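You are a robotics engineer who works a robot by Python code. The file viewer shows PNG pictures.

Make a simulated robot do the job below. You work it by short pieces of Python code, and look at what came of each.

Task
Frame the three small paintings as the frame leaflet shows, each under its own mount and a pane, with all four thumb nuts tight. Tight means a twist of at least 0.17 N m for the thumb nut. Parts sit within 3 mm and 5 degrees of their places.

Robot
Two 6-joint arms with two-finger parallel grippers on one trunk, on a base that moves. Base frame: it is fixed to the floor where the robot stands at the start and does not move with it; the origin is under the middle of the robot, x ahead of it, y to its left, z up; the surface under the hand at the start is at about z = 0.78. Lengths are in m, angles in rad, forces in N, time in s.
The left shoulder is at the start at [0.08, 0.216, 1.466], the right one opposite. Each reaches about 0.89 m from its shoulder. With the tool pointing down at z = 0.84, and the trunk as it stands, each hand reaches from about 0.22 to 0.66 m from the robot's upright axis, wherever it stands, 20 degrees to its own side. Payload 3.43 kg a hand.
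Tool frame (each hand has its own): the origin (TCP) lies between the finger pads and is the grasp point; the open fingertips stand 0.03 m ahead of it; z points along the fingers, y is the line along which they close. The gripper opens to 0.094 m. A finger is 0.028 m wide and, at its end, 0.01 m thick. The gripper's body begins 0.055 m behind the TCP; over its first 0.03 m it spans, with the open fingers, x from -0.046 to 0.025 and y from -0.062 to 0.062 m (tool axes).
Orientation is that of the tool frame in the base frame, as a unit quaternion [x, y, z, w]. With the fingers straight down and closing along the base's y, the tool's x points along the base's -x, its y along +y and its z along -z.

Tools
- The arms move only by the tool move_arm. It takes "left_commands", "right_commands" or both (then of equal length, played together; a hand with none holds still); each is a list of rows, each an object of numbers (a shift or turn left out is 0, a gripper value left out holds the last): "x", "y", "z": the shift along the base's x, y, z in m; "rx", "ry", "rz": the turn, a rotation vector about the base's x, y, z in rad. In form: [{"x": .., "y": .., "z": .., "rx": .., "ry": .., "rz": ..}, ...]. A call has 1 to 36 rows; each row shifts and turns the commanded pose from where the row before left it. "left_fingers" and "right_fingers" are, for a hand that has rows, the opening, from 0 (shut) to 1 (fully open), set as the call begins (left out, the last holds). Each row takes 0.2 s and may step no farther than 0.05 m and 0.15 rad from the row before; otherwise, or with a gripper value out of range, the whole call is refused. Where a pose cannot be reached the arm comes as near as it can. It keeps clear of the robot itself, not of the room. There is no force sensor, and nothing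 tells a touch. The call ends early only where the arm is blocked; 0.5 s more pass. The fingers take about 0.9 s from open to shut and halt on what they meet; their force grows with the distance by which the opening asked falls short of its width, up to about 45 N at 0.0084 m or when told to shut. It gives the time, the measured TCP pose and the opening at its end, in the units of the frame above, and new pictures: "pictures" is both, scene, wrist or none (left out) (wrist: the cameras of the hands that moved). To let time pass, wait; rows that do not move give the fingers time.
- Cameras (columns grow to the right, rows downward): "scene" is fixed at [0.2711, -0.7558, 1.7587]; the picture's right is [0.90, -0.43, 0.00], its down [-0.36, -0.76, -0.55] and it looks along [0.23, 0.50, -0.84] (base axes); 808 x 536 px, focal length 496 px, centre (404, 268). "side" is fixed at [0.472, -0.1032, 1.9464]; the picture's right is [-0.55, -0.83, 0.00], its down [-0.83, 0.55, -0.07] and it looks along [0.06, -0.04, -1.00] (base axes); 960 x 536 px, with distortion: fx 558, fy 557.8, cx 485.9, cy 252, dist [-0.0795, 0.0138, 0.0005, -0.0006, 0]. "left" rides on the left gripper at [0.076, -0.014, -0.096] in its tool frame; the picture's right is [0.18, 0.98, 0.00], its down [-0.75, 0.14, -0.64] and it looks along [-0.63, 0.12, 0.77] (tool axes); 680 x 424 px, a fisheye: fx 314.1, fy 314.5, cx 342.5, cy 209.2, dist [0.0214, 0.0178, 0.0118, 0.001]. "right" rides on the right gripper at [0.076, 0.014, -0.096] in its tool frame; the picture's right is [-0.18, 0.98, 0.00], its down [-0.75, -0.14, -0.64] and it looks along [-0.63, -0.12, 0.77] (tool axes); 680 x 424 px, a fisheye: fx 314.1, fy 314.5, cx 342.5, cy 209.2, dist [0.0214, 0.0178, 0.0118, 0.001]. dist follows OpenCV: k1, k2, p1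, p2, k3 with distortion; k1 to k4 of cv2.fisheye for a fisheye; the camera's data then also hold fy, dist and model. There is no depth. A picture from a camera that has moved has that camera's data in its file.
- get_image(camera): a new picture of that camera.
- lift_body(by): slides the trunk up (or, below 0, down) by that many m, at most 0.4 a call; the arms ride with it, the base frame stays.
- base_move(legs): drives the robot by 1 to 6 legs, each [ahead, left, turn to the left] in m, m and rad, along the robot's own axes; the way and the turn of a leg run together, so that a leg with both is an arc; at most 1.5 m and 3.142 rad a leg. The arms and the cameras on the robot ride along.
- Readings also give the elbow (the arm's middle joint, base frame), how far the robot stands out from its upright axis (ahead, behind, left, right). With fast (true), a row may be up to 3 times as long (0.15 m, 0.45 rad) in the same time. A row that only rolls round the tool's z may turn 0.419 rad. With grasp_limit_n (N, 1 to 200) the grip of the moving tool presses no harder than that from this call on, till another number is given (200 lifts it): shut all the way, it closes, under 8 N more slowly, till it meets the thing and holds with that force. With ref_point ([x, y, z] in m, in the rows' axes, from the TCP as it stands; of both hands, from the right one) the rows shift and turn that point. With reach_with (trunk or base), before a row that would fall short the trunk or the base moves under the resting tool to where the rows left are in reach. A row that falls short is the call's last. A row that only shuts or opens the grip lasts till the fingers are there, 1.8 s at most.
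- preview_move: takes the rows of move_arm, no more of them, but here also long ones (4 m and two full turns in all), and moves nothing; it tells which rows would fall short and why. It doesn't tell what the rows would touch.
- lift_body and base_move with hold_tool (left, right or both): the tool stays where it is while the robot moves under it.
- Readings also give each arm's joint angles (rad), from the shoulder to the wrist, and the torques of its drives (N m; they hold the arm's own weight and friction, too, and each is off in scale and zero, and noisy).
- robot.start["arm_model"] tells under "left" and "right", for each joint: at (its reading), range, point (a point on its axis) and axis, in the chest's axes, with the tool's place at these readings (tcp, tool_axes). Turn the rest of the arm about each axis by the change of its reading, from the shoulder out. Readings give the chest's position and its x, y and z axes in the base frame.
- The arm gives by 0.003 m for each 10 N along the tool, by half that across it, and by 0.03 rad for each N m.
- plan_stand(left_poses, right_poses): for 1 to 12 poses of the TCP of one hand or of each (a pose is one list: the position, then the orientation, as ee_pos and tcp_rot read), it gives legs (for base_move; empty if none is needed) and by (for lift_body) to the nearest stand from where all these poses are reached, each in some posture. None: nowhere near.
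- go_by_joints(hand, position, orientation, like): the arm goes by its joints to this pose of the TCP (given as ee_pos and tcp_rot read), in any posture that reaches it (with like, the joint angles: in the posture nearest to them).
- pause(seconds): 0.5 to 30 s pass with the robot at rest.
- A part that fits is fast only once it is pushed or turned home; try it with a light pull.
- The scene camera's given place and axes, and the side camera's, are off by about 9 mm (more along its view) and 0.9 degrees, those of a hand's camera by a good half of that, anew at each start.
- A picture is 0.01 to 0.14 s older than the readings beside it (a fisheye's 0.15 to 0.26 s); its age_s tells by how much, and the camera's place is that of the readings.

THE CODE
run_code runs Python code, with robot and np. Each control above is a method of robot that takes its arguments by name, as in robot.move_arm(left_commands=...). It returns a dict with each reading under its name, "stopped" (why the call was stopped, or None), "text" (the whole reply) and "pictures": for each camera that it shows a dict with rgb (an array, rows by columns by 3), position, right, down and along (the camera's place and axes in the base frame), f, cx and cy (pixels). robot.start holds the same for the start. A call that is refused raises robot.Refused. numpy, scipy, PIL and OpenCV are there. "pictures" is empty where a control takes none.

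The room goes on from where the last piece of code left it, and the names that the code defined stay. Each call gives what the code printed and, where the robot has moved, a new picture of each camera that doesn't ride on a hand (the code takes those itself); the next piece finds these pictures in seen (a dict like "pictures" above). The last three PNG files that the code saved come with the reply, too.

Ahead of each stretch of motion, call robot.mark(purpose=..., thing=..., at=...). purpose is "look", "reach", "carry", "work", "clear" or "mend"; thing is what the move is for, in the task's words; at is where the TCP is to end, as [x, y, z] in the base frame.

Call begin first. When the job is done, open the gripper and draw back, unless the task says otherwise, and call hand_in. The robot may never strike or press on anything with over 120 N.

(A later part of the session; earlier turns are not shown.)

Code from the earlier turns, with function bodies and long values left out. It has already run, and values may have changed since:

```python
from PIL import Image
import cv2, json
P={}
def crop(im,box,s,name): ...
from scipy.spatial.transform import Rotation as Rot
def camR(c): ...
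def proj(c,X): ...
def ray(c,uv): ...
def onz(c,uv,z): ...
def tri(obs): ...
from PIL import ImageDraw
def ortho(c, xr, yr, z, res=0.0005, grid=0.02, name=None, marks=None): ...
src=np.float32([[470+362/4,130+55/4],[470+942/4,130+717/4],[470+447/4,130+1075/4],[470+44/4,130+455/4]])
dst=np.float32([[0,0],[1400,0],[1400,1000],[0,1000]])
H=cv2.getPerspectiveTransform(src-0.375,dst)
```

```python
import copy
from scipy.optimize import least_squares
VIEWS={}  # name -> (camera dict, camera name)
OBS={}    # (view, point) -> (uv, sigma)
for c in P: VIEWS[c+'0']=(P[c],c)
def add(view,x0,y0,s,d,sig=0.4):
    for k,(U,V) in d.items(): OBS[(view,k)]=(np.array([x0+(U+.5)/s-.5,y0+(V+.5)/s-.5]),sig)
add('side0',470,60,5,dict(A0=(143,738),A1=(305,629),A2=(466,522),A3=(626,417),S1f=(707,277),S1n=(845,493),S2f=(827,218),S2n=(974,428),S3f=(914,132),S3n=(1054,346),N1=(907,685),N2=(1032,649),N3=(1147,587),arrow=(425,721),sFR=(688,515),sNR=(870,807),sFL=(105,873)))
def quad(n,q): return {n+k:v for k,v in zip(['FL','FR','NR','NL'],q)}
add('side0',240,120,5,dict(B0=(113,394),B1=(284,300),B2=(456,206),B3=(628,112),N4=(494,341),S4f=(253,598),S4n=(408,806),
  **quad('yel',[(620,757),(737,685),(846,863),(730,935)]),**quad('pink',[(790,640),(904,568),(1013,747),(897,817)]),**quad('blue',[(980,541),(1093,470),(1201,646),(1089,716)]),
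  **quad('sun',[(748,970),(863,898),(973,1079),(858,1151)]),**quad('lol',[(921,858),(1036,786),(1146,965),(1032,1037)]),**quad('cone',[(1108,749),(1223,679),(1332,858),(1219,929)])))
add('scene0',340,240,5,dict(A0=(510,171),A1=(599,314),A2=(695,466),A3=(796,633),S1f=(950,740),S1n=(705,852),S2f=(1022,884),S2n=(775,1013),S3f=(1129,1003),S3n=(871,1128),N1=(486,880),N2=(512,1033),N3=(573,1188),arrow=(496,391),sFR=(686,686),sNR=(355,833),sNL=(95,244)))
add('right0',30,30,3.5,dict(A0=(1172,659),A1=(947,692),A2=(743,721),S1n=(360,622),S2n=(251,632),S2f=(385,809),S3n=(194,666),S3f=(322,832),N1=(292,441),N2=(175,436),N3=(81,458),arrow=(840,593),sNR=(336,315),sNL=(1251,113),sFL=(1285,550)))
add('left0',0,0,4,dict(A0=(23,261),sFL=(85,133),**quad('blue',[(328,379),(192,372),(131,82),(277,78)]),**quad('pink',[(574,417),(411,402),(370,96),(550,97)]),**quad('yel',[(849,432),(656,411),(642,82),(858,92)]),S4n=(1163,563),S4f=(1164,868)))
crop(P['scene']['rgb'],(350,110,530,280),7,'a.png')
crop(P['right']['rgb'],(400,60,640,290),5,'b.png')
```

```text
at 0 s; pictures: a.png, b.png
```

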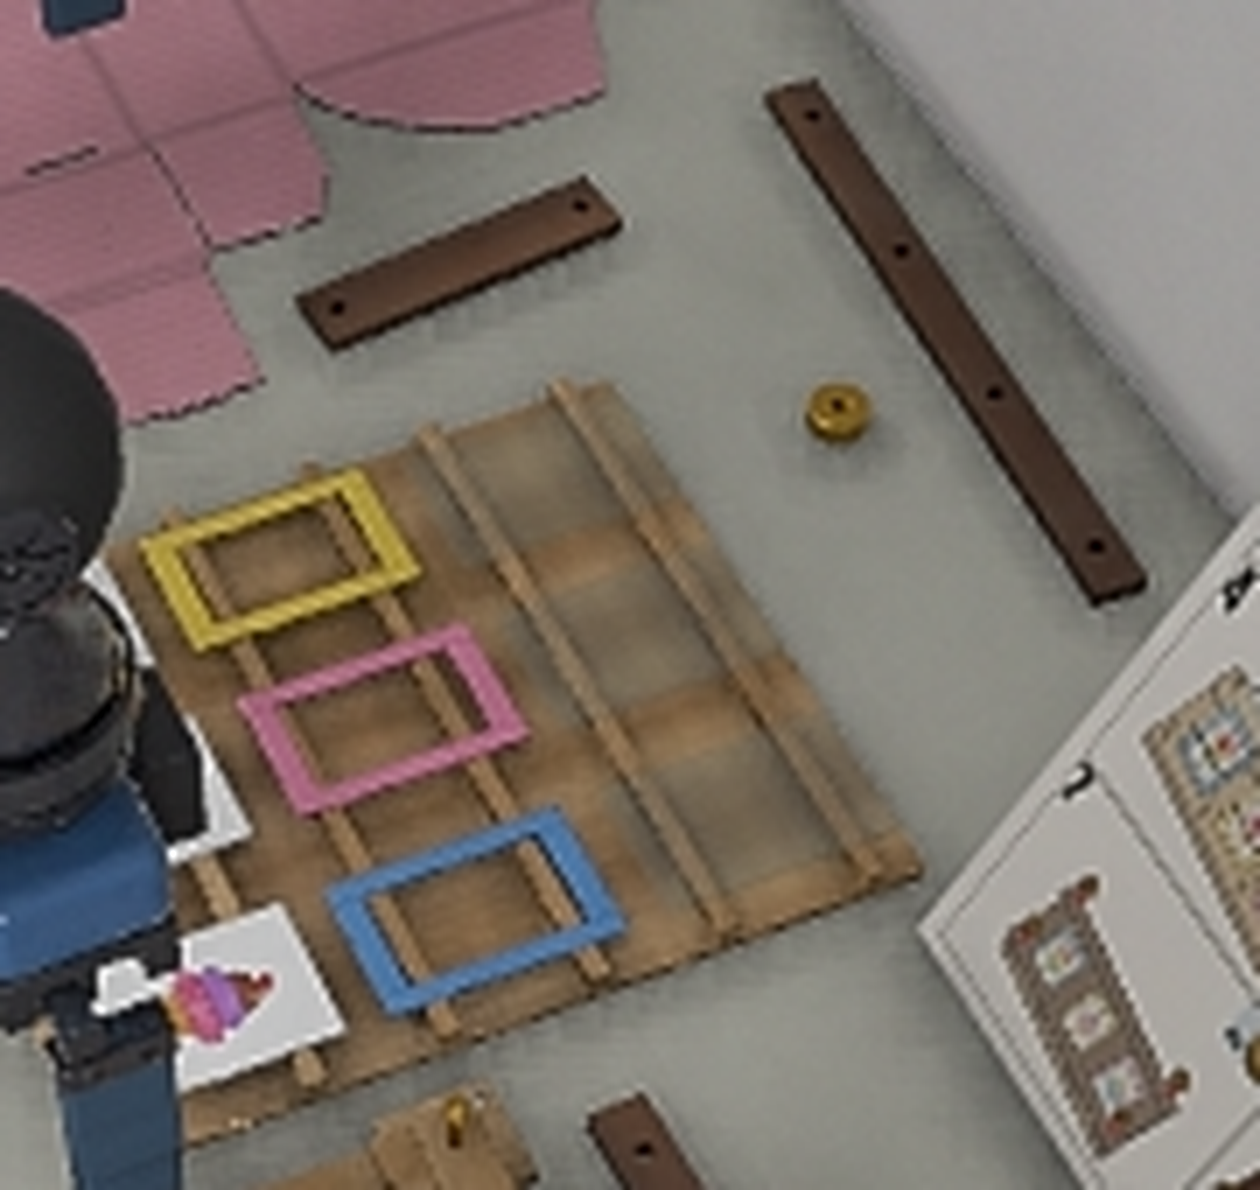

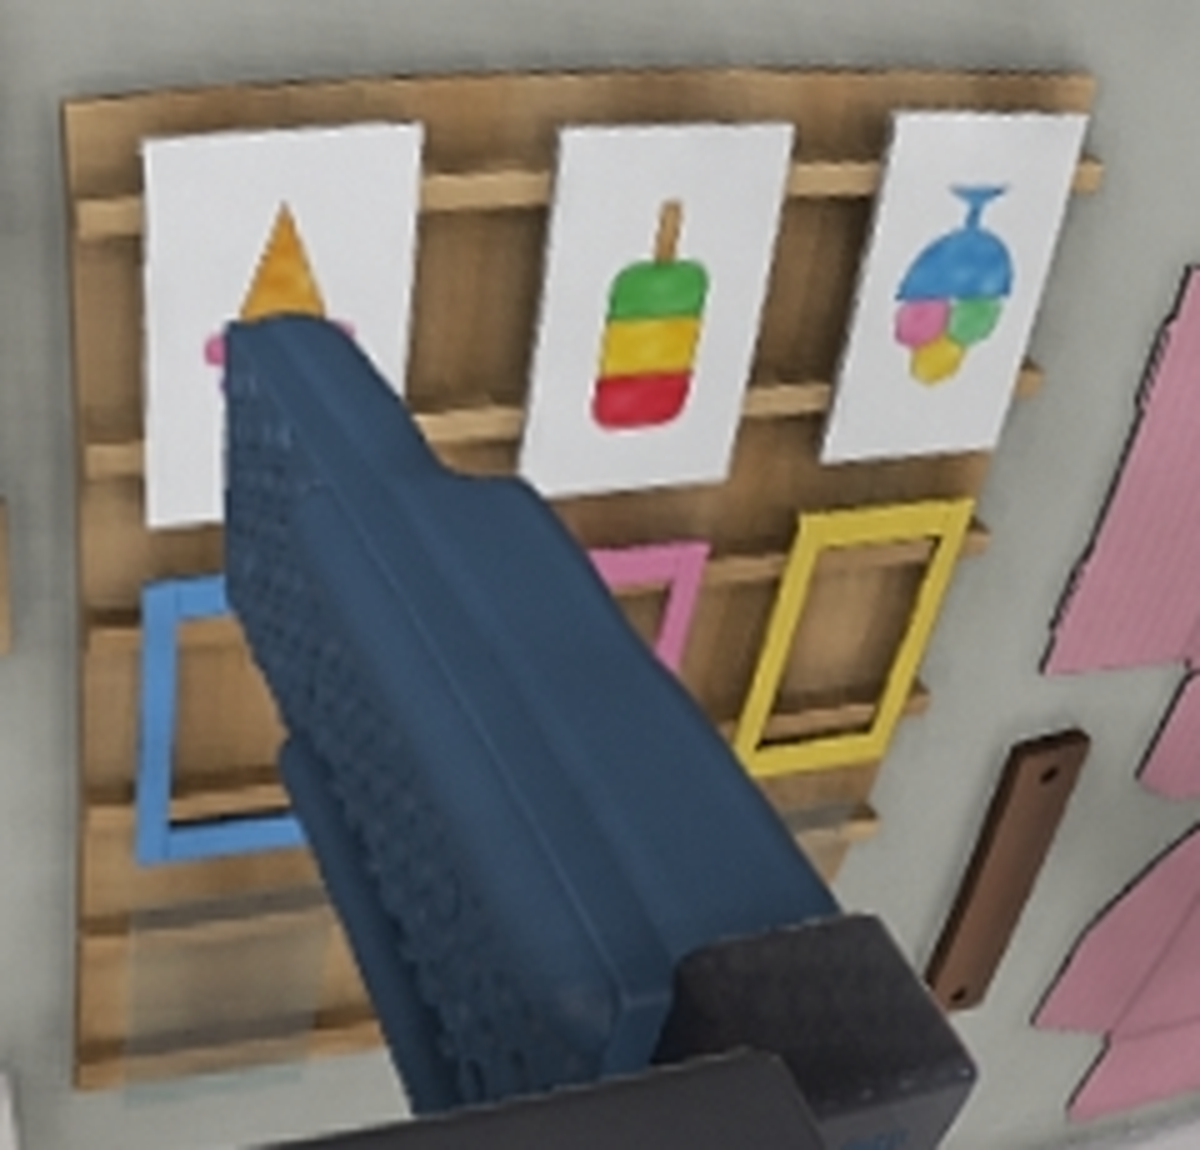

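```python
add('scene0',350,110,7,dict(B0=(812,115),B1=(901,250),B2=(995,393),B3=(1097,546),N4=(838,405),S4f=(580,206),S4n=(337,308),
  **quad('yel',[(358,468),(424,571),(200,650),(138,542)]),**quad('pink',[(462,622),(531,735),(303,813),(237,700)]),**quad('blue',[(553,805),(628,928),(396,1014),(324,888)]),coneFL=(281,903),coneFR=(346,1028),lolFR=(252,833)))
add('right0',400,60,5,dict(coneNR=(143,141),coneNL=(424,123),coneFR=(147,528),lolNR=(559,129),lolNL=(795,124),lolFL=(725,478),sunNR=(893,114),sunNL=(1088,115),sunFL=(995,446),sunFR=(824,463),
  yelNR=(803,516),yelNL=(974,499),yelFL=(881,756),pinkNL=(712,543),blueNR=(143,586),blueFR=(137,865),S4n=(1049,774),S4f=(959,996)))
CAL={c:np.zeros(6) for c in ['scene','side','left','right']}
def corr(c,p,e=None):
    c=dict(c); R=camR(c).T
    U,_,Vt=np.linalg.svd(R); R=U@Vt
    pos=c['position']+R@p[:3]; R=R@Rot.from_rotvec(p[3:]).as_matrix()
    if e is not None:
        pos=pos+e[:3]; R=Rot.from_rotvec(e[3:]).as_matrix()@R
    c['position']=pos; c['right'],c['down'],c['along']=R.T
    return c
VE={}
def cam(v):
    c,n=VIEWS[v]; return corr(c,CAL[n],VE.get(v))
PT={}
ZG=[('mount',lambda k:k[:3] in('yel','pin','blu') and k[-2:] in('FL','FR','NR','NL')),('paint',lambda k:k[:3] in('sun','lol','con')),('bar',lambda k:k[0]=='S'),('rail',lambda k:k[0] in 'AB'),('nut',lambda k:k[0]=='N'),('screw',lambda k:k[0]=='s' and len(k)==3)]
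def BA(extra=None,verbose=True,pose_sig=(0.0003,0.0008)):
    from collections import Counter
    cnt=Counter(k for v,k in OBS); pts=[k for k in cnt if cnt[k]>=2]
    for k in pts:
        if k not in PT: PT[k]=tri([(cam(v),OBS[(v,kk)][0]) for v,kk in OBS if kk==k])[0]
    cams=list(CAL); vs=sorted({v for v,k in OBS}); hv=[v for v in vs if VIEWS[v][1] in('left','right')]
    ix={k:i for i,k in enumerate(pts)}
    byv={v:[k for vv,k in OBS if vv==v and k in ix] for v in vs}
    UV={v:np.array([OBS[(v,k)][0] for k in byv[v]]) for v in vs}; SG={v:np.array([OBS[(v,k)][1] for k in byv[v]]) for v in vs}
    groups=[[ix[k] for k in pts if f(k)] for n,f in ZG]
    nc=6*len(cams); nh=6*len(hv)
    def unpack(x): return {c:x[6*i:6*i+6] for i,c in enumerate(cams)},{v:x[nc+6*i:nc+6*i+6] for i,v in enumerate(hv)},x[nc+nh:].reshape(-1,3)
    def res(x):
        C,E,X=unpack(x); r=[]
        for v in vs:
            if not byv[v]: continue
            c=corr(VIEWS[v][0],C[VIEWS[v][1]],E.get(v))
            e=((proj(c,X[[ix[k] for k in byv[v]]])-UV[v])/SG[v][:,None]).ravel()
            r.append(np.sign(e)*np.sqrt(2*4*(np.sqrt(1+e*e/4)-1)))
        for c in cams:
            s=0.55 if c in('left','right') else 1
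            r.append(C[c]/(s*np.array([.005,.005,.008,.009,.009,.009])))
        for v in hv: r.append(E[v]/np.repeat(pose_sig,3))
        for g in groups:
            if g: r.append((X[g,2]-X[g,2].mean())/0.0002)
        if extra: r.append(np.atleast_1d(extra({k:X[ix[k]] for k in pts},C)))
        return np.concatenate(r)
    x0=np.concatenate([CAL[c] for c in cams]+[VE.get(v,np.zeros(6)) for v in hv]+[PT[k] for k in pts])
    s=least_squares(res,x0,x_scale=0.001,method='trf')
    C,E,X=unpack(s.x); CAL.update(C); VE.update(E)
    for k in pts: PT[k]=X[ix[k]].copy()
    sd=np.sqrt(np.diag(np.linalg.inv(s.jac.T@s.jac))); SC,SE,SX=unpack(sd)
    if verbose:
        print('cost',2*s.cost,'n',len(s.fun)-len(s.x))
        for c in cams: print(c,np.round(CAL[c]*1000,1),'+-',np.round(SC[c]*1000,1))
        for v in vs:
            if not byv[v]: continue
            e=proj(cam(v),np.array([PT[k] for k in byv[v]]))-UV[v]; n=np.linalg.norm(e,axis=1)
            print(v,'rms %.2f'%np.sqrt((n**2).mean()),[(k,round(a,1)) for k,a in zip(byv[v],n) if a>1.0],np.round(VE[v]*1000,1) if v in VE else '')
    return {k:SX[ix[k]] for k in pts}
np.set_printoptions(suppress=True,precision=4,linewidth=160)
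SD=BA()
for k in sorted(PT): print(k,PT[k],np.round(SD[k]*1000,1))
```

```text
cost 91.01626635748993 n 173
scene [ -3.8  -3.8   2.6  -6.1 -17.    5.2] +- [3.5 3.1 5.2 2.3 2.9 3.1]
side [ -0.9   0.5 -17.2  -5.8  12.6  -8.5] +- [3.5 4.1 4.5 3.8 3.  2.9]
left [-3.9  1.7 -3.   1.5 -7.4 -0. ] +- [2.3 2.1 3.  3.5 3.2 2.7]
right [ 1.7 -3.5  7.1  3.1 10.7  1.6] +- [2.  2.  2.8 2.7 2.3 2.4]
left0 rms 0.21 [] [ 0.  -0.   0.  -0.2  0.  -0.1]
right0 rms 0.24 [] [-0.   0.  -0.1  0.3  0.   0.1]
scene0 rms 0.28 [] 
side0 rms 0.32 [] 
A0 [ 0.5897 -0.2277  0.793 ] [2.8 2.1 3.5]
A1 [ 0.5908 -0.3112  0.793 ] [2.8 2.4 3.5]
A2 [ 0.592  -0.3946  0.793 ] [2.9 2.7 3.5]
A3 [ 0.5928 -0.4778  0.793 ] [3.  3.  3.5]
B0 [0.8793 0.1832 0.793 ] [4.1 2.9 3.5]
B1 [0.8733 0.1001 0.793 ] [4.  2.6 3.5]
B2 [0.8672 0.017  0.793 ] [3.9 2.5 3.5]
B3 [ 0.8614 -0.0663  0.793 ] [3.9 2.4 3.5]
N1 [ 0.4312 -0.5142  0.7973] [2.7 3.1 3.5]
N2 [ 0.4144 -0.569   0.7973] [2.7 3.4 3.5]
N3 [ 0.4091 -0.6271  0.7973] [2.8 3.6 3.5]
N4 [0.8076 0.0336 0.7973] [3.7 2.4 3.5]
S1f [ 0.625  -0.5427  0.7929] [3.2 3.4 3.5]
S1n [ 0.514  -0.54    0.7929] [2.8 3.3 3.5]
S2f [ 0.6186 -0.603   0.7929] [3.2 3.6 3.5]
S2n [ 0.5076 -0.604   0.7929] [2.9 3.6 3.5]
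S3f [ 0.63   -0.6578  0.7929] [3.3 3.9 3.5]
S3n [ 0.5184 -0.6548  0.7929] [3.  3.8 3.5]
S4f [0.7716 0.1778 0.7929] [3.6 2.6 3.5]
S4n [0.6608 0.1684 0.7929] [3.1 2.4 3.5]
arrow [ 0.5298 -0.3304  0.8055] [2.7 2.4 3.6]
blueFL [ 0.6243 -0.0923  0.8007] [2.9 2.  3.4]
blueFR [ 0.6235 -0.1499  0.8008] [2.9 2.  3.4]
blueNL [ 0.537  -0.0908  0.8007] [2.6 2.  3.4]
blueNR [ 0.5357 -0.1477  0.8007] [2.6 2.  3.4]
coneFL [ 0.521  -0.0907  0.8016] [2.6 2.  3.4]
coneFR [ 0.5195 -0.147   0.8016] [2.6 2.  3.4]
coneNL [ 0.4331 -0.0873  0.8016] [2.4 1.9 3.4]
coneNR [ 0.4315 -0.1446  0.8016] [2.4 1.9 3.4]
lolFL [ 0.5255 -0.001   0.8016] [2.6 2.  3.4]
lolFR [ 0.5244 -0.0578  0.8016] [2.6 2.  3.4]
lolNL [0.4379 0.0013 0.8016] [2.5 2.  3.4]
lolNR [ 0.4366 -0.0563  0.8016] [2.4 1.9 3.4]
pinkFL [ 0.632  -0.0034  0.8007] [2.9 2.1 3.4]
pinkFR [ 0.6307 -0.0609  0.8008] [2.9 2.  3.4]
pinkNL [ 0.5443 -0.0009  0.8008] [2.6 2.  3.4]
pinkNR [ 0.5431 -0.0584  0.8008] [2.6 1.9 3.4]
sFL [ 0.5506 -0.1837  0.7907] [2.7 2.  3.5]
sFR [ 0.5423 -0.4774  0.7906] [2.9 3.  3.5]
sNL [ 0.4039 -0.1799  0.7906] [2.4 2.  3.5]
sNR [ 0.3956 -0.4735  0.7906] [2.6 2.9 3.5]
sunFL [0.5253 0.0842 0.8016] [2.7 2.2 3.4]
sunFR [0.5246 0.0282 0.8016] [2.7 2.1 3.4]
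sunNL [0.4377 0.0865 0.8016] [2.5 2.2 3.4]
sunNR [0.4366 0.0287 0.8015] [2.5 2.1 3.4]
yelFL [0.6295 0.0815 0.8007] [2.9 2.2 3.4]
yelFR [0.6285 0.0241 0.8008] [2.9 2.1 3.4]
yelNL [0.5413 0.0832 0.8008] [2.7 2.1 3.4]
yelNR [0.5404 0.0261 0.8008] [2.6 2.  3.4]
at 0 s; pictures: none, as the robot has not moved
```

```python
S0=robot.get_image(camera='right')
print({k:v for k,v in S0.items() if k not in('pictures',)})
def pose(r,h): return np.array(r[h+'_ee_pos'],float),Rot.from_quat(r[h+'_tcp_rot'])
def draw(c,pts,box,s,name,lines=None):
    I=Image.fromarray(c['rgb']).crop(box); I=I.resize((int(I.width*s),int(I.height*s)),Image.LANCZOS); d=ImageDraw.Draw(I)
    f=lambda X:((proj(c,X)-np.array(box[:2])+.5)*s-.5)
    for X in pts:
        u,v=f(np.array(X)); d.line([(u-5,v),(u+5,v)],fill='red'); d.line([(u,v-5),(u,v+5)],fill='red')
    for L in (lines or []):
        L=np.array(L); Q=np.concatenate([np.linspace(a,b,12) for a,b in zip(L[:-1],L[1:])]); d.line([tuple(q) for q in f(Q)],fill=(0,255,0))
    I.save(name)
for h,nm in(('right','a.png'),('left','b.png')):
    p,R=pose(robot.start,h); o=robot.start[h+'_opening']/2
    c=cam(h+'0')
    print(h,'cam in tool (given)',R.inv().apply(P[h]['position']-p),'corr',R.inv().apply(c['position']-p))
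    L=[[p+R.apply([x,s*o,z]) for x,z in[(.014,0),(.014,.03),(-.014,.03),(-.014,0)]] for s in(1,-1)]
    draw(c,[],(150,90,550,300),3.5,nm,L)
```

```text
{'stopped': None, 'text': 'taken', 'taken': ''}
right cam in tool (given) [ 0.0747  0.0127 -0.0979] corr [ 0.0726  0.014  -0.0901]
left cam in tool (given) [ 0.0762 -0.016  -0.0967] corr [ 0.0761 -0.0199 -0.1001]
at 0 s; pictures: a.png, b.png
```

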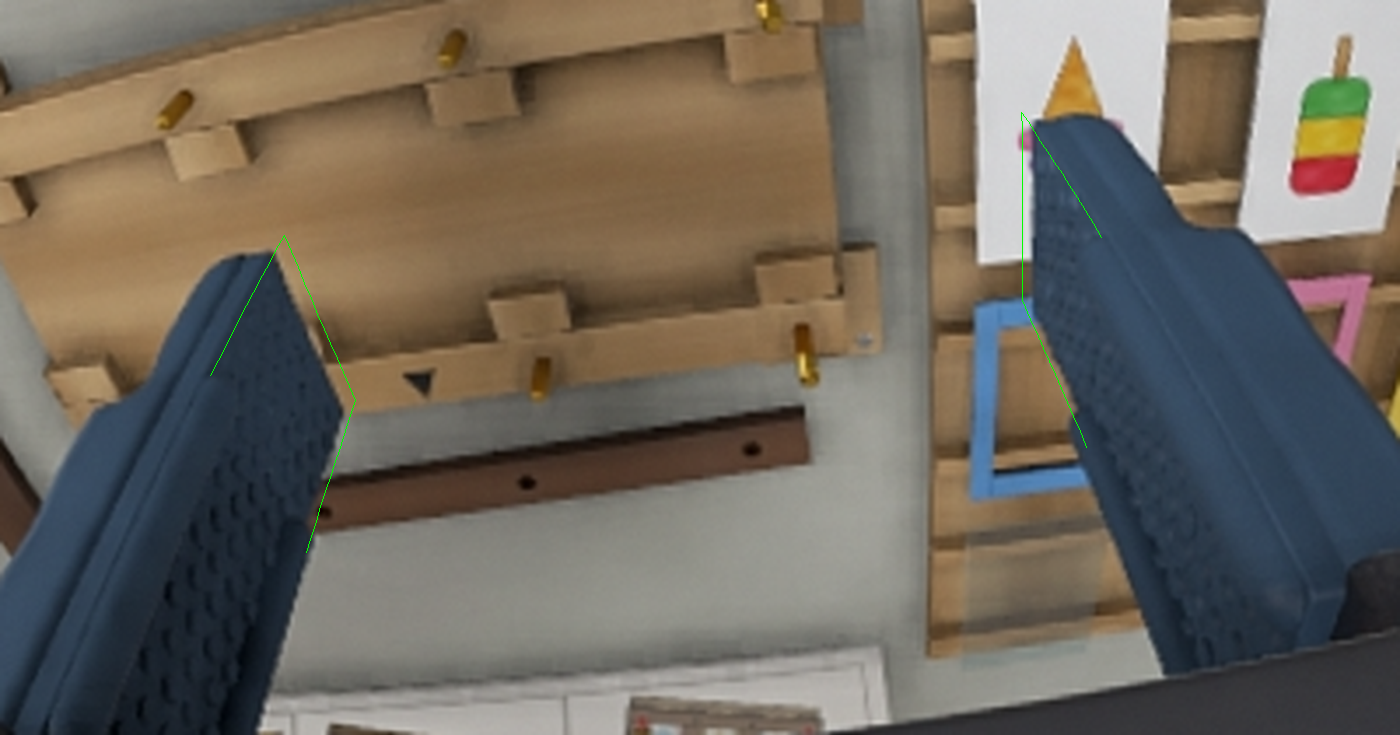

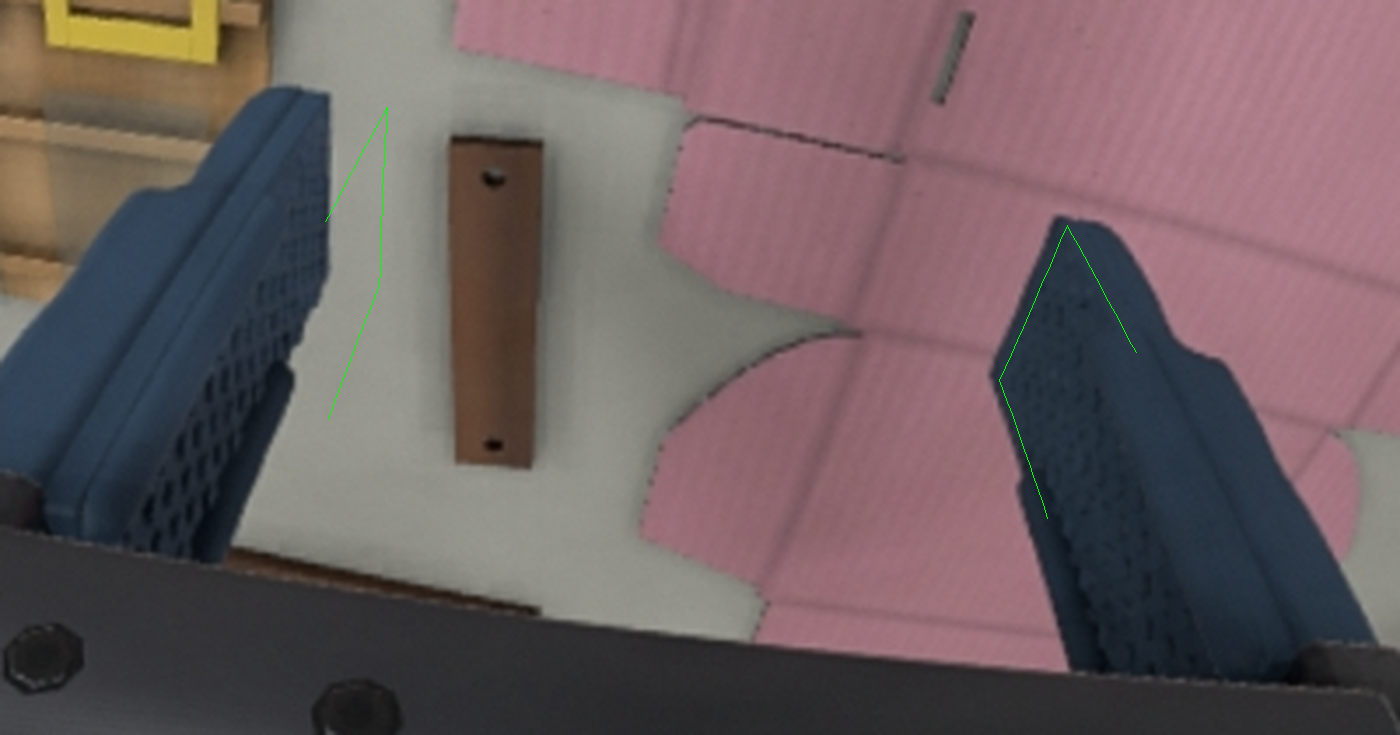

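```python
def orth(R):
    U,_,Vt=np.linalg.svd(R); return U@Vt
MOUNT={}
pr,Rr=pose(robot.start,'right'); pl,Rl=pose(robot.start,'left')
Mr=Rr.inv().as_matrix()@camR(P['right']).T; Ml=Rl.inv().as_matrix()@camR(P['left']).T
Fy=np.diag([1,-1,1]); Fx=np.diag([-1,1,1])
Mr=orth(Mr+Fy@Ml@Fx); Ml=Fy@Mr@Fx
MOUNT['right']=(np.array([.076,.014,-.096]),Mr); MOUNT['left']=(np.array([.076,-.014,-.096]),Ml)
def handcam(pic,h,p,R):
    c=dict(pic); t,M=MOUNT[h]; c['position']=p+R.apply(t); c['right'],c['down'],c['along']=(R.as_matrix()@M).T; c['tool']=(p.copy(),R); return c
def corr(c,p,e=None):
    c=dict(c); R=orth(camR(c).T)
    pos=c['position']+R@p[:3]; R=R@Rot.from_rotvec(p[3:]).as_matrix()
    if e is not None:
        dR=Rot.from_rotvec(e[3:]); tp,tR=c['tool']
        pos=tp+dR.apply(pos-tp)+e[:3]; R=dR.as_matrix()@R; c['tool']=(tp+e[:3],dR*tR)
    c['position']=pos; c['right'],c['down'],c['along']=R.T
    return c
DOWN=Rot.from_quat([0,1,0,0])
VIEWS['right0']=(handcam(P['right'],'right',np.array([.402,-.2252,.9985]),DOWN),'right')
VIEWS['left0']=(handcam(P['left'],'left',np.array([.5717,.2168,.9988]),DOWN),'left')
def toolcam(h,cal=None): return corr(handcam(P[h],h,np.zeros(3),Rot.identity()),CAL[h] if cal is None else cal)
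cv_=lambda U,V,x0=150,y0=90,s=3.5:np.array([x0+(U+.5)/s-.5,y0+(V+.5)/s-.5])
TIP={'right':np.array([cv_(276,253),cv_(343,412),cv_(1032,123),cv_(1034,305)]),'left':np.array([cv_(329,95),cv_(328,272),cv_(1057,216),cv_(991,374)])}
TIPM=np.array([[.014,-.047,.03],[-.014,-.047,.03],[.014,.047,.03],[-.014,.047,.03]])
def extra(X,C):
    return np.concatenate([((proj(toolcam(h,C[h]),TIPM)-TIP[h])/1.2).ravel() for h in TIP])
SD=BA(extra,pose_sig=(0.0006,0.002))
for h in TIP: print(h,toolcam(h)['position'],np.round(proj(toolcam(h),TIPM)-TIP[h],1).tolist())
for k in ['A0','A3','B0','B3','N1','N4','S1n','S1f','arrow','blueFL','blueNR','lolFL','lolFR','lolNL','lolNR','sFL','sNR']: print(k,PT[k],np.round(SD[k]*1000,1))
AM=robot.start['arm_model']
def fk(h,q,full=False):
    m=AM[h]; R=Rot.identity(); t=np.zeros(3); pts=[]
    for i in range(7):
        a=np.array(m['axis'][i]); pt=np.array(m['point'][i]); pts.append(R.apply(pt)+t)
        if np.linalg.norm(a)<.5: continue
        Ri=Rot.from_rotvec(a/np.linalg.norm(a)*(q[i]-m['at'][i]))
        t=t+R.apply(pt-Ri.apply(pt)); R=R*Ri
    out=(R.apply(m['tcp'])+t,R*Rot.from_matrix(orth(np.array(m['tool_axes']).T)))
    return out+(pts,) if full else out
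def ik(h,p,R,q0=None):
    m=AM[h]; idx=[0,1,3,4,5,6]; q=np.array(m['at'] if q0 is None else q0,float); rg=np.array(m['range'])
    def f(x):
        q[idx]=x; a,b=fk(h,q); return np.r_[a-p,0.3*(b*R.inv()).as_rotvec()]
    s=least_squares(f,np.clip(q[idx],rg[idx,0]+1e-4,rg[idx,1]-1e-4),bounds=(rg[idx,0],rg[idx,1])); q[idx]=s.x
    return q.copy(),np.linalg.norm(s.fun)
def yawR(a): return Rot.from_rotvec([0,0,a])*DOWN
T=dict(nearL=(.42,-.205),nearR=(.415,-.455),farL=(.53,-.205),farR=(.525,-.455),sun=(.48,.06),paneL=(.69,.05),S3=(.575,-.657),N3=(.41,-.627),S4=(.715,.173),N4=(.808,.034),B=(.87,.058))
for dx,dy,dz in [(0,0,0),(0,0,-.15),(0.08,0,-.1),(0.1,0,-.15),(0.2,0,-.1),(0.24,0,-.15),(0.22,0.05,-.2)]:
    print(dx,dy,dz)
    for h in('right','left'):
        o=[]
        for k,(x,y) in T.items():
            e=max(ik(h,np.array([x-dx,y-dy,z-1.4658-dz]),DOWN)[1] for z in(.82,.90))
            o.append('%s:%s'%(k,'ok' if e<1e-4 else '%.3f'%e))
        print('  ',h,' '.join(o))
```

```text
cost 116.21818460391859 n 189
scene [ -2.8  -1.4  -2.9  -6.4 -15.1   6.9] +- [3.1 2.6 3.3 2.2 2.6 2.5]
side [ -3.2  -0.3 -22.3  -4.6  12.3  -6.1] +- [3.3 4.  2.4 3.5 2.7 2.1]
left [ -0.6   1.8   4.3   0.7 -10.   -1.3] +- [0.5 0.6 0.8 3.4 2.9 2.3]
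right [ 1.2 -3.4 11.1  3.3  9.4  2.2] +- [0.4 0.5 0.7 2.8 2.3 2.2]
left0 rms 0.21 [] [-0.  -0.3  0.4 -1.4  0.2 -0.7]
right0 rms 0.24 [] [ 0.   0.2 -0.5  1.2  0.3  1. ]
scene0 rms 0.27 [] 
side0 rms 0.33 [] 
right [ 0.0713  0.0143 -0.0853] [[-1.2, -1.7], [1.3, 1.1], [0.1, -1.2], [-0.5, 2.3]]
left [ 0.0718 -0.0138 -0.0938] [[1.2, -1.3], [0.9, 1.6], [-0.4, -1.0], [-1.4, 0.8]]
A0 [ 0.5938 -0.2281  0.785 ] [1.1 0.9 1.4]
A3 [ 0.5964 -0.481   0.785 ] [1.4 1.6 1.4]
B0 [0.8879 0.1869 0.785 ] [1.9 1.4 1.4]
B3 [ 0.8692 -0.0655  0.785 ] [1.8 1.2 1.4]
N1 [ 0.4329 -0.5174  0.7894] [1.2 1.6 1.3]
N4 [0.8149 0.0357 0.7894] [1.7 1.2 1.3]
S1n [ 0.5166 -0.5438  0.7849] [1.3 1.7 1.3]
S1f [ 0.6289 -0.5467  0.7849] [1.6 1.8 1.3]
arrow [ 0.533  -0.3318  0.7977] [1.2 1.1 1.6]
blueFL [ 0.6292 -0.0912  0.7926] [1.1 0.8 1.2]
blueNR [ 0.5395 -0.147   0.7926] [1.  0.7 1.2]
lolFL [0.5295 0.0014 0.7937] [1.  0.8 1.2]
lolFR [ 0.5282 -0.0561  0.7937] [1.1 0.9 1.2]
lolNL [0.4409 0.0039 0.7937] [0.9 0.8 1.2]
lolNR [ 0.4394 -0.0543  0.7936] [0.9 0.7 1.2]
sFL [ 0.5544 -0.1835  0.7826] [1.1 0.8 1.3]
sNR [ 0.397  -0.4763  0.7826] [1.2 1.5 1.3]
0 0 0
   right nearL:ok nearR:ok farL:ok farR:ok sun:ok paneL:0.101 S3:0.099 N3:0.003 S4:0.160 N4:0.179 B:0.231
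   left nearL:0.012 nearR:0.164 farL:0.065 farR:0.207 sun:ok paneL:0.077 S3:0.366 N3:0.286 S4:0.080 N4:0.165 B:0.207
0 0 -0.15
   right nearL:0.036 nearR:0.026 farL:0.016 farR:ok sun:0.003 paneL:0.036 S3:0.034 N3:ok S4:0.099 N4:0.119 B:0.173
   left nearL:ok nearR:0.103 farL:ok farR:0.147 sun:0.022 paneL:0.010 S3:0.312 N3:0.230 S4:0.014 N4:0.103 B:0.148
0.08 0 -0.1
   right nearL:ok nearR:ok farL:ok farR:ok sun:ok paneL:0.000 S3:0.010 N3:ok S4:0.064 N4:0.077 B:0.130
   left nearL:ok nearR:0.095 farL:ok farR:0.132 sun:ok paneL:ok S3:0.297 N3:0.225 S4:ok N4:0.061 B:0.103
0.1 0 -0.15
   right nearL:0.032 nearR:0.036 farL:0.035 farR:0.024 sun:0.027 paneL:ok S3:ok N3:0.008 S4:0.033 N4:0.044 B:0.097
   left nearL:0.003 nearR:0.072 farL:ok farR:0.106 sun:0.036 paneL:ok S3:0.274 N3:0.203 S4:ok N4:0.027 B:0.069
0.2 0 -0.1
   right nearL:ok nearR:0.001 farL:ok farR:0.000 sun:0.001 paneL:ok S3:ok N3:ok S4:ok N4:ok B:0.044
   left nearL:ok nearR:0.069 farL:ok farR:0.093 sun:ok paneL:ok S3:0.259 N3:0.203 S4:ok N4:ok B:0.013
0.24 0 -0.15
   right nearL:0.032 nearR:0.034 farL:0.027 farR:0.037 sun:0.037 paneL:0.014 S3:ok N3:0.024 S4:ok N4:ok B:ok
   left nearL:0.021 nearR:0.045 farL:0.009 farR:0.064 sun:0.029 paneL:0.027 S3:0.233 N3:0.182 S4:0.029 N4:ok B:ok
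0.22 0.05 -0.2
   right nearL:0.067 nearR:0.071 farL:0.064 farR:0.069 sun:0.070 paneL:0.052 S3:ok N3:0.042 S4:0.013 N4:0.007 B:ok
   left nearL:0.037 nearR:0.071 farL:0.019 farR:0.092 sun:0.069 paneL:0.052 S3:0.264 N3:0.211 S4:0.058 N4:ok B:ok
at 0 s; pictures: none, as the robot has not moved
```

```python
X,e=tri([(cam('scene0'),np.array([296,399.])),(cam('side0'),np.array([555,367.]))]); print('rod foot R',X,e)
X,e=tri([(cam('scene0'),np.array([290,315.])),(cam('side0'),np.array([466,396.]))]); print('rod foot L',X,e)
def plane(c,a,b):
    n=np.cross(ray(c,a)[0],ray(c,b)[0]); n/=np.linalg.norm(n); return n,n@c['position']
n1,d1=plane(cam('scene0'),[296,399],[0,236]); n2,d2=plane(cam('side0'),[555,367],[668,535])
for z in(.4,.7,.78,1.0): print(z,np.linalg.solve(np.array([n1,n2,[0,0,1]]),[d1,d2,z]))
print('table edge',onz(cam('side0'),[[300,450],[480,335],[660,222]],.777))
rg=np.array(AM['right']['range'])
for dx,dy,dz in [(0.15,0,-.05),(0.15,0,-.08),(0.2,0,-.05),(0.2,0,-.08),(0.24,0,0),(0.24,0,-.04),(0.24,0,-.15),(0.22,0.05,-.05),(0.22,0.05,-.15)]:
    o=[]
    for k,(x,y) in T.items():
        rs=[ik('right',np.array([x-dx,y-dy,z-1.4658-dz]),DOWN) for z in(.81,.89)]
        e=max(r[1] for r in rs)
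        o.append('%s:%s'%(k,'(%.2f %.2f %.2f)'%(rs[0][0][0],rs[0][0][3],rs[1][0][5]) if e<1e-4 else 'X%.3f'%e))
    print(dx,dy,dz,' '.join(o))
ps=[[x,y,.82,0,1,0,0] for x,y in T.values()]
print(robot.plan_stand(right_poses=ps)); print(robot.plan_stand(right_poses=ps[:-1])); print(robot.plan_stand(right_poses=ps[:-3]))
```

```text
rod foot R [ 0.1503 -0.1619  0.2781] [array([-1.5,  0.2]), array([-0.5, -1.4])]
rod foot L [0.2265 0.1069 0.3029] [array([-0.6,  0.1]), array([-0.2, -0.6])]
0.4 [ 0.1225 -0.1569  0.4   ]
0.7 [ 0.0484 -0.1478  0.7   ]
0.78 [ 0.0287 -0.1453  0.78  ]
1.0 [-0.0257 -0.1386  1.    ]
table edge [[ 0.391   0.4066  0.777 ]
 [ 0.3867 -0.0467  0.777 ]
 [ 0.3754 -0.5068  0.777 ]]
0.15 0 -0.05 nearL:(-0.06 1.95 -1.75) nearR:(0.91 1.71 -1.82) farL:(-0.04 1.72 -1.82) farR:(0.68 1.48 -1.81) sun:(-0.83 1.51 -1.81) paneL:(-0.52 0.68 -1.61) S3:X0.004 N3:(1.16 1.21 -1.75) S4:X0.049 N4:X0.055 B:X0.104
0.15 0 -0.08 nearL:(-0.06 2.05 -1.85) nearR:(0.91 1.81 -1.92) farL:(-0.04 1.82 -1.92) farR:(0.68 1.58 -1.90) sun:(-0.83 1.61 -1.90) paneL:(-0.52 0.87 -1.70) S3:(0.91 0.59 -1.63) N3:(1.16 1.32 -1.84) S4:X0.035 N4:X0.041 B:X0.091
0.2 0 -0.05 nearL:(-0.08 2.02 -1.68) nearR:(1.06 1.78 -1.82) farL:(-0.04 1.84 -1.80) farR:(0.77 1.60 -1.82) sun:(-0.94 1.61 -1.82) paneL:(-0.57 1.00 -1.69) S3:(0.98 0.69 -1.61) N3:(1.26 1.29 -1.77) S4:X0.021 N4:X0.022 B:X0.070
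0.2 0 -0.08 nearL:(-0.08 2.13 -1.77) nearR:(1.06 1.88 -1.91) farL:(-0.04 1.94 -1.90) farR:(0.77 1.70 -1.91) sun:(-0.94 1.71 -1.91) paneL:(-0.57 1.14 -1.78) S3:(0.98 0.87 -1.70) N3:(1.26 1.40 -1.86) S4:X0.006 N4:X0.007 B:X0.056
0.24 0 0 nearL:(-0.11 1.88 -1.45) nearR:(1.19 1.64 -1.65) farL:(-0.05 1.73 -1.61) farR:(0.86 1.49 -1.67) sun:(-1.04 1.48 -1.67) paneL:(-0.62 0.93 -1.58) S3:(1.05 0.41 -1.48) N3:(1.36 1.11 -1.62) S4:X0.027 N4:X0.023 B:X0.069
0.24 0 -0.04 nearL:(-0.11 2.03 -1.57) nearR:(1.19 1.79 -1.78) farL:(-0.05 1.88 -1.74) farR:(0.86 1.64 -1.79) sun:(-1.04 1.63 -1.79) paneL:(-0.62 1.13 -1.71) S3:(1.05 0.80 -1.62) N3:(1.36 1.29 -1.75) S4:X0.005 N4:X0.001 B:X0.048
0.24 0 -0.15 nearL:X0.024 nearR:X0.027 farL:X0.020 farR:X0.030 sun:X0.030 paneL:X0.007 S3:(1.05 1.27 -1.95) N3:X0.017 S4:(-0.78 1.01 -1.86) N4:(-0.47 1.05 -1.87) B:X0.000
0.22 0.05 -0.05 nearL:(0.32 2.04 -1.65) nearR:(1.19 1.69 -1.82) farL:(0.17 1.87 -1.79) farR:(0.91 1.53 -1.81) sun:(-0.90 1.75 -1.82) paneL:(-0.50 1.22 -1.75) S3:X0.007 N3:(1.34 1.08 -1.71) S4:(-0.68 0.63 -1.60) N4:(-0.37 0.49 -1.57) B:X0.042
0.22 0.05 -0.15 nearL:X0.012 nearR:X0.030 farL:X0.024 farR:X0.026 sun:X0.029 paneL:X0.010 S3:(1.06 0.95 -1.83) N3:(1.34 1.43 -2.01) S4:(-0.68 1.13 -1.90) N4:(-0.37 1.07 -1.88) B:(-0.37 0.35 -1.67)
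{'stopped': None, 'text': 'legs: None\nby: None', 'legs': None, 'by': None, 'pictures': {}}
{'stopped': None, 'text': 'legs: None\nby: None', 'legs': None, 'by': None, 'pictures': {}}
{'stopped': None, 'text': 'legs: None\nby: None', 'legs': None, 'by': None, 'pictures': {}}
at 0 s; pictures: scene, side
```

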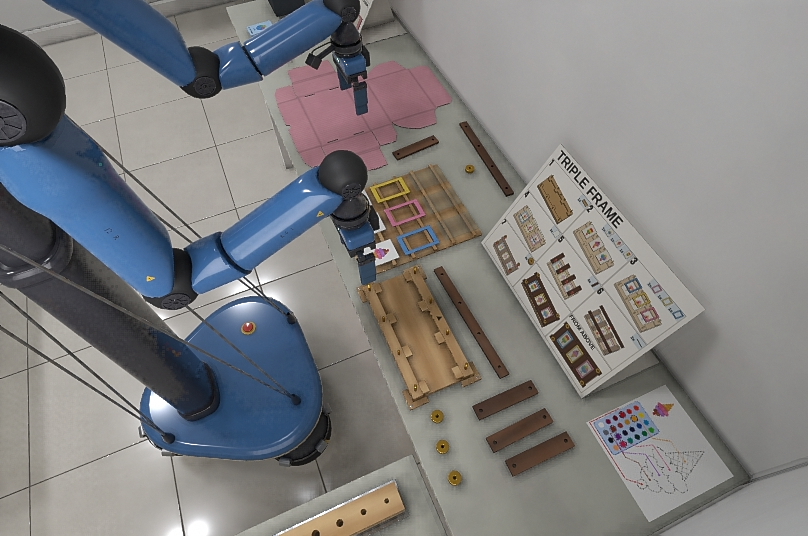

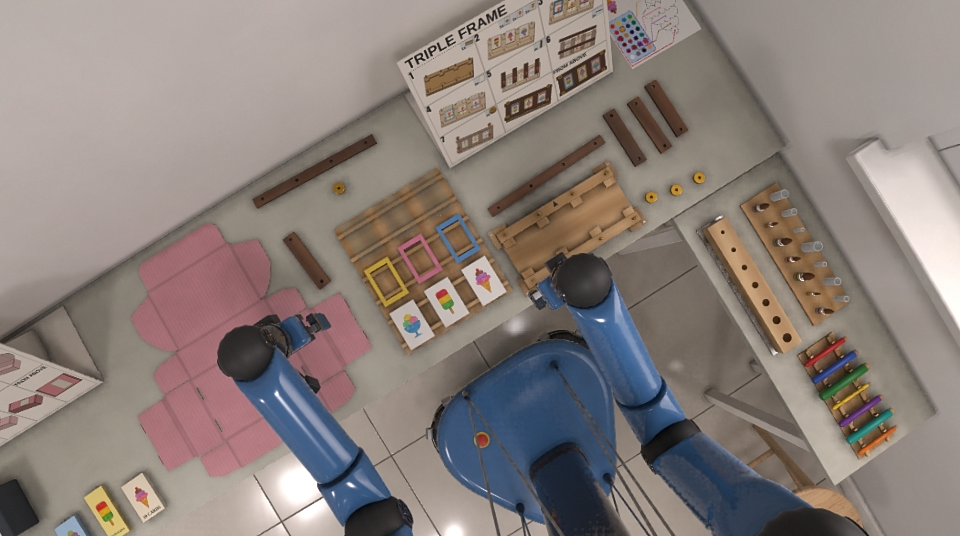

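```python
for ks in (['B'],['S4'],['N4'],['S3'],['paneL'],['paneL','nearL'],['paneL','nearL','nearR','sun'],['paneL','nearL','nearR','S3'],['S4','nearL'],['N4','nearL'],['B','farL']):
    print(ks,'R',robot.plan_stand(right_poses=[[*T[k],.82,0,1,0,0] for k in ks])['text'].replace('\n',' '),'| L',robot.plan_stand(left_poses=[[*T[k],.82,0,1,0,0] for k in ks])['text'].replace('\n',' '))
crop(P['scene']['rgb'],(0,100,420,536),3,'a.png')
crop(P['side']['rgb'],(400,200,860,536),3,'b.png')
```

```text
['B'] R legs: [[0.225, 0.075, 0.0], [0.0, 0.0, 0.524]] by: -0.2 | L legs: [[0.225, 0.0, 0.0], [0.0, 0.0, -0.524]] by: -0.2
['S4'] R legs: [[0.225, 0.15, 0.0]] by: -0.2 | L legs: [[0.15, 0.0, 0.0]] by: -0.2
['N4'] R legs: [[0.225, 0.075, 0.0], [0.0, 0.0, 0.262]] by: -0.2 | L legs: [[0.225, 0.0, 0.0], [0.0, 0.0, -0.262]] by: -0.2
['S3'] R legs: [[0.15, -0.15, 0.0]] by: -0.2 | L legs: [[0.075, -0.3, 0.0], [0.0, 0.0, -1.047]] by: -0.2
['paneL'] R legs: [[0.225, 0.075, 0.0]] by: -0.1 | L legs: [[0.15, 0.0, 0.0]] by: -0.2
['paneL', 'nearL'] R legs: [[0.225, 0.3, 0.0]] by: -0.1 | L legs: [[0.15, 0.0, 0.0], [0.0, 0.0, -0.262]] by: -0.1
['paneL', 'nearL', 'nearR', 'sun'] R legs: [[0.15, 0.075, 0.0]] by: -0.1 | L legs: [[0.075, -0.3, 0.0], [0.0, 0.0, -0.262]] by: -0.1
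['paneL', 'nearL', 'nearR', 'S3'] R legs: None by: None | L legs: None by: None
['S4', 'nearL'] R legs: [[0.225, 0.3, 0.0]] by: -0.1 | L legs: [[0.15, 0.0, 0.0], [0.0, 0.0, -0.262]] by: -0.1
['N4', 'nearL'] R legs: [[0.225, 0.3, 0.0], [0.0, 0.0, 0.262]] by: -0.1 | L legs: [[0.225, 0.0, 0.0], [0.0, 0.0, -0.524]] by: -0.1
['B', 'farL'] R legs: [[0.225, 0.225, 0.0], [0.0, 0.0, 0.524]] by: -0.1 | L legs: [[0.225, 0.075, 0.0], [0.0, 0.0, -0.524]] by: -0.2
at 0 s; pictures: scene, side, a.png, b.png
```

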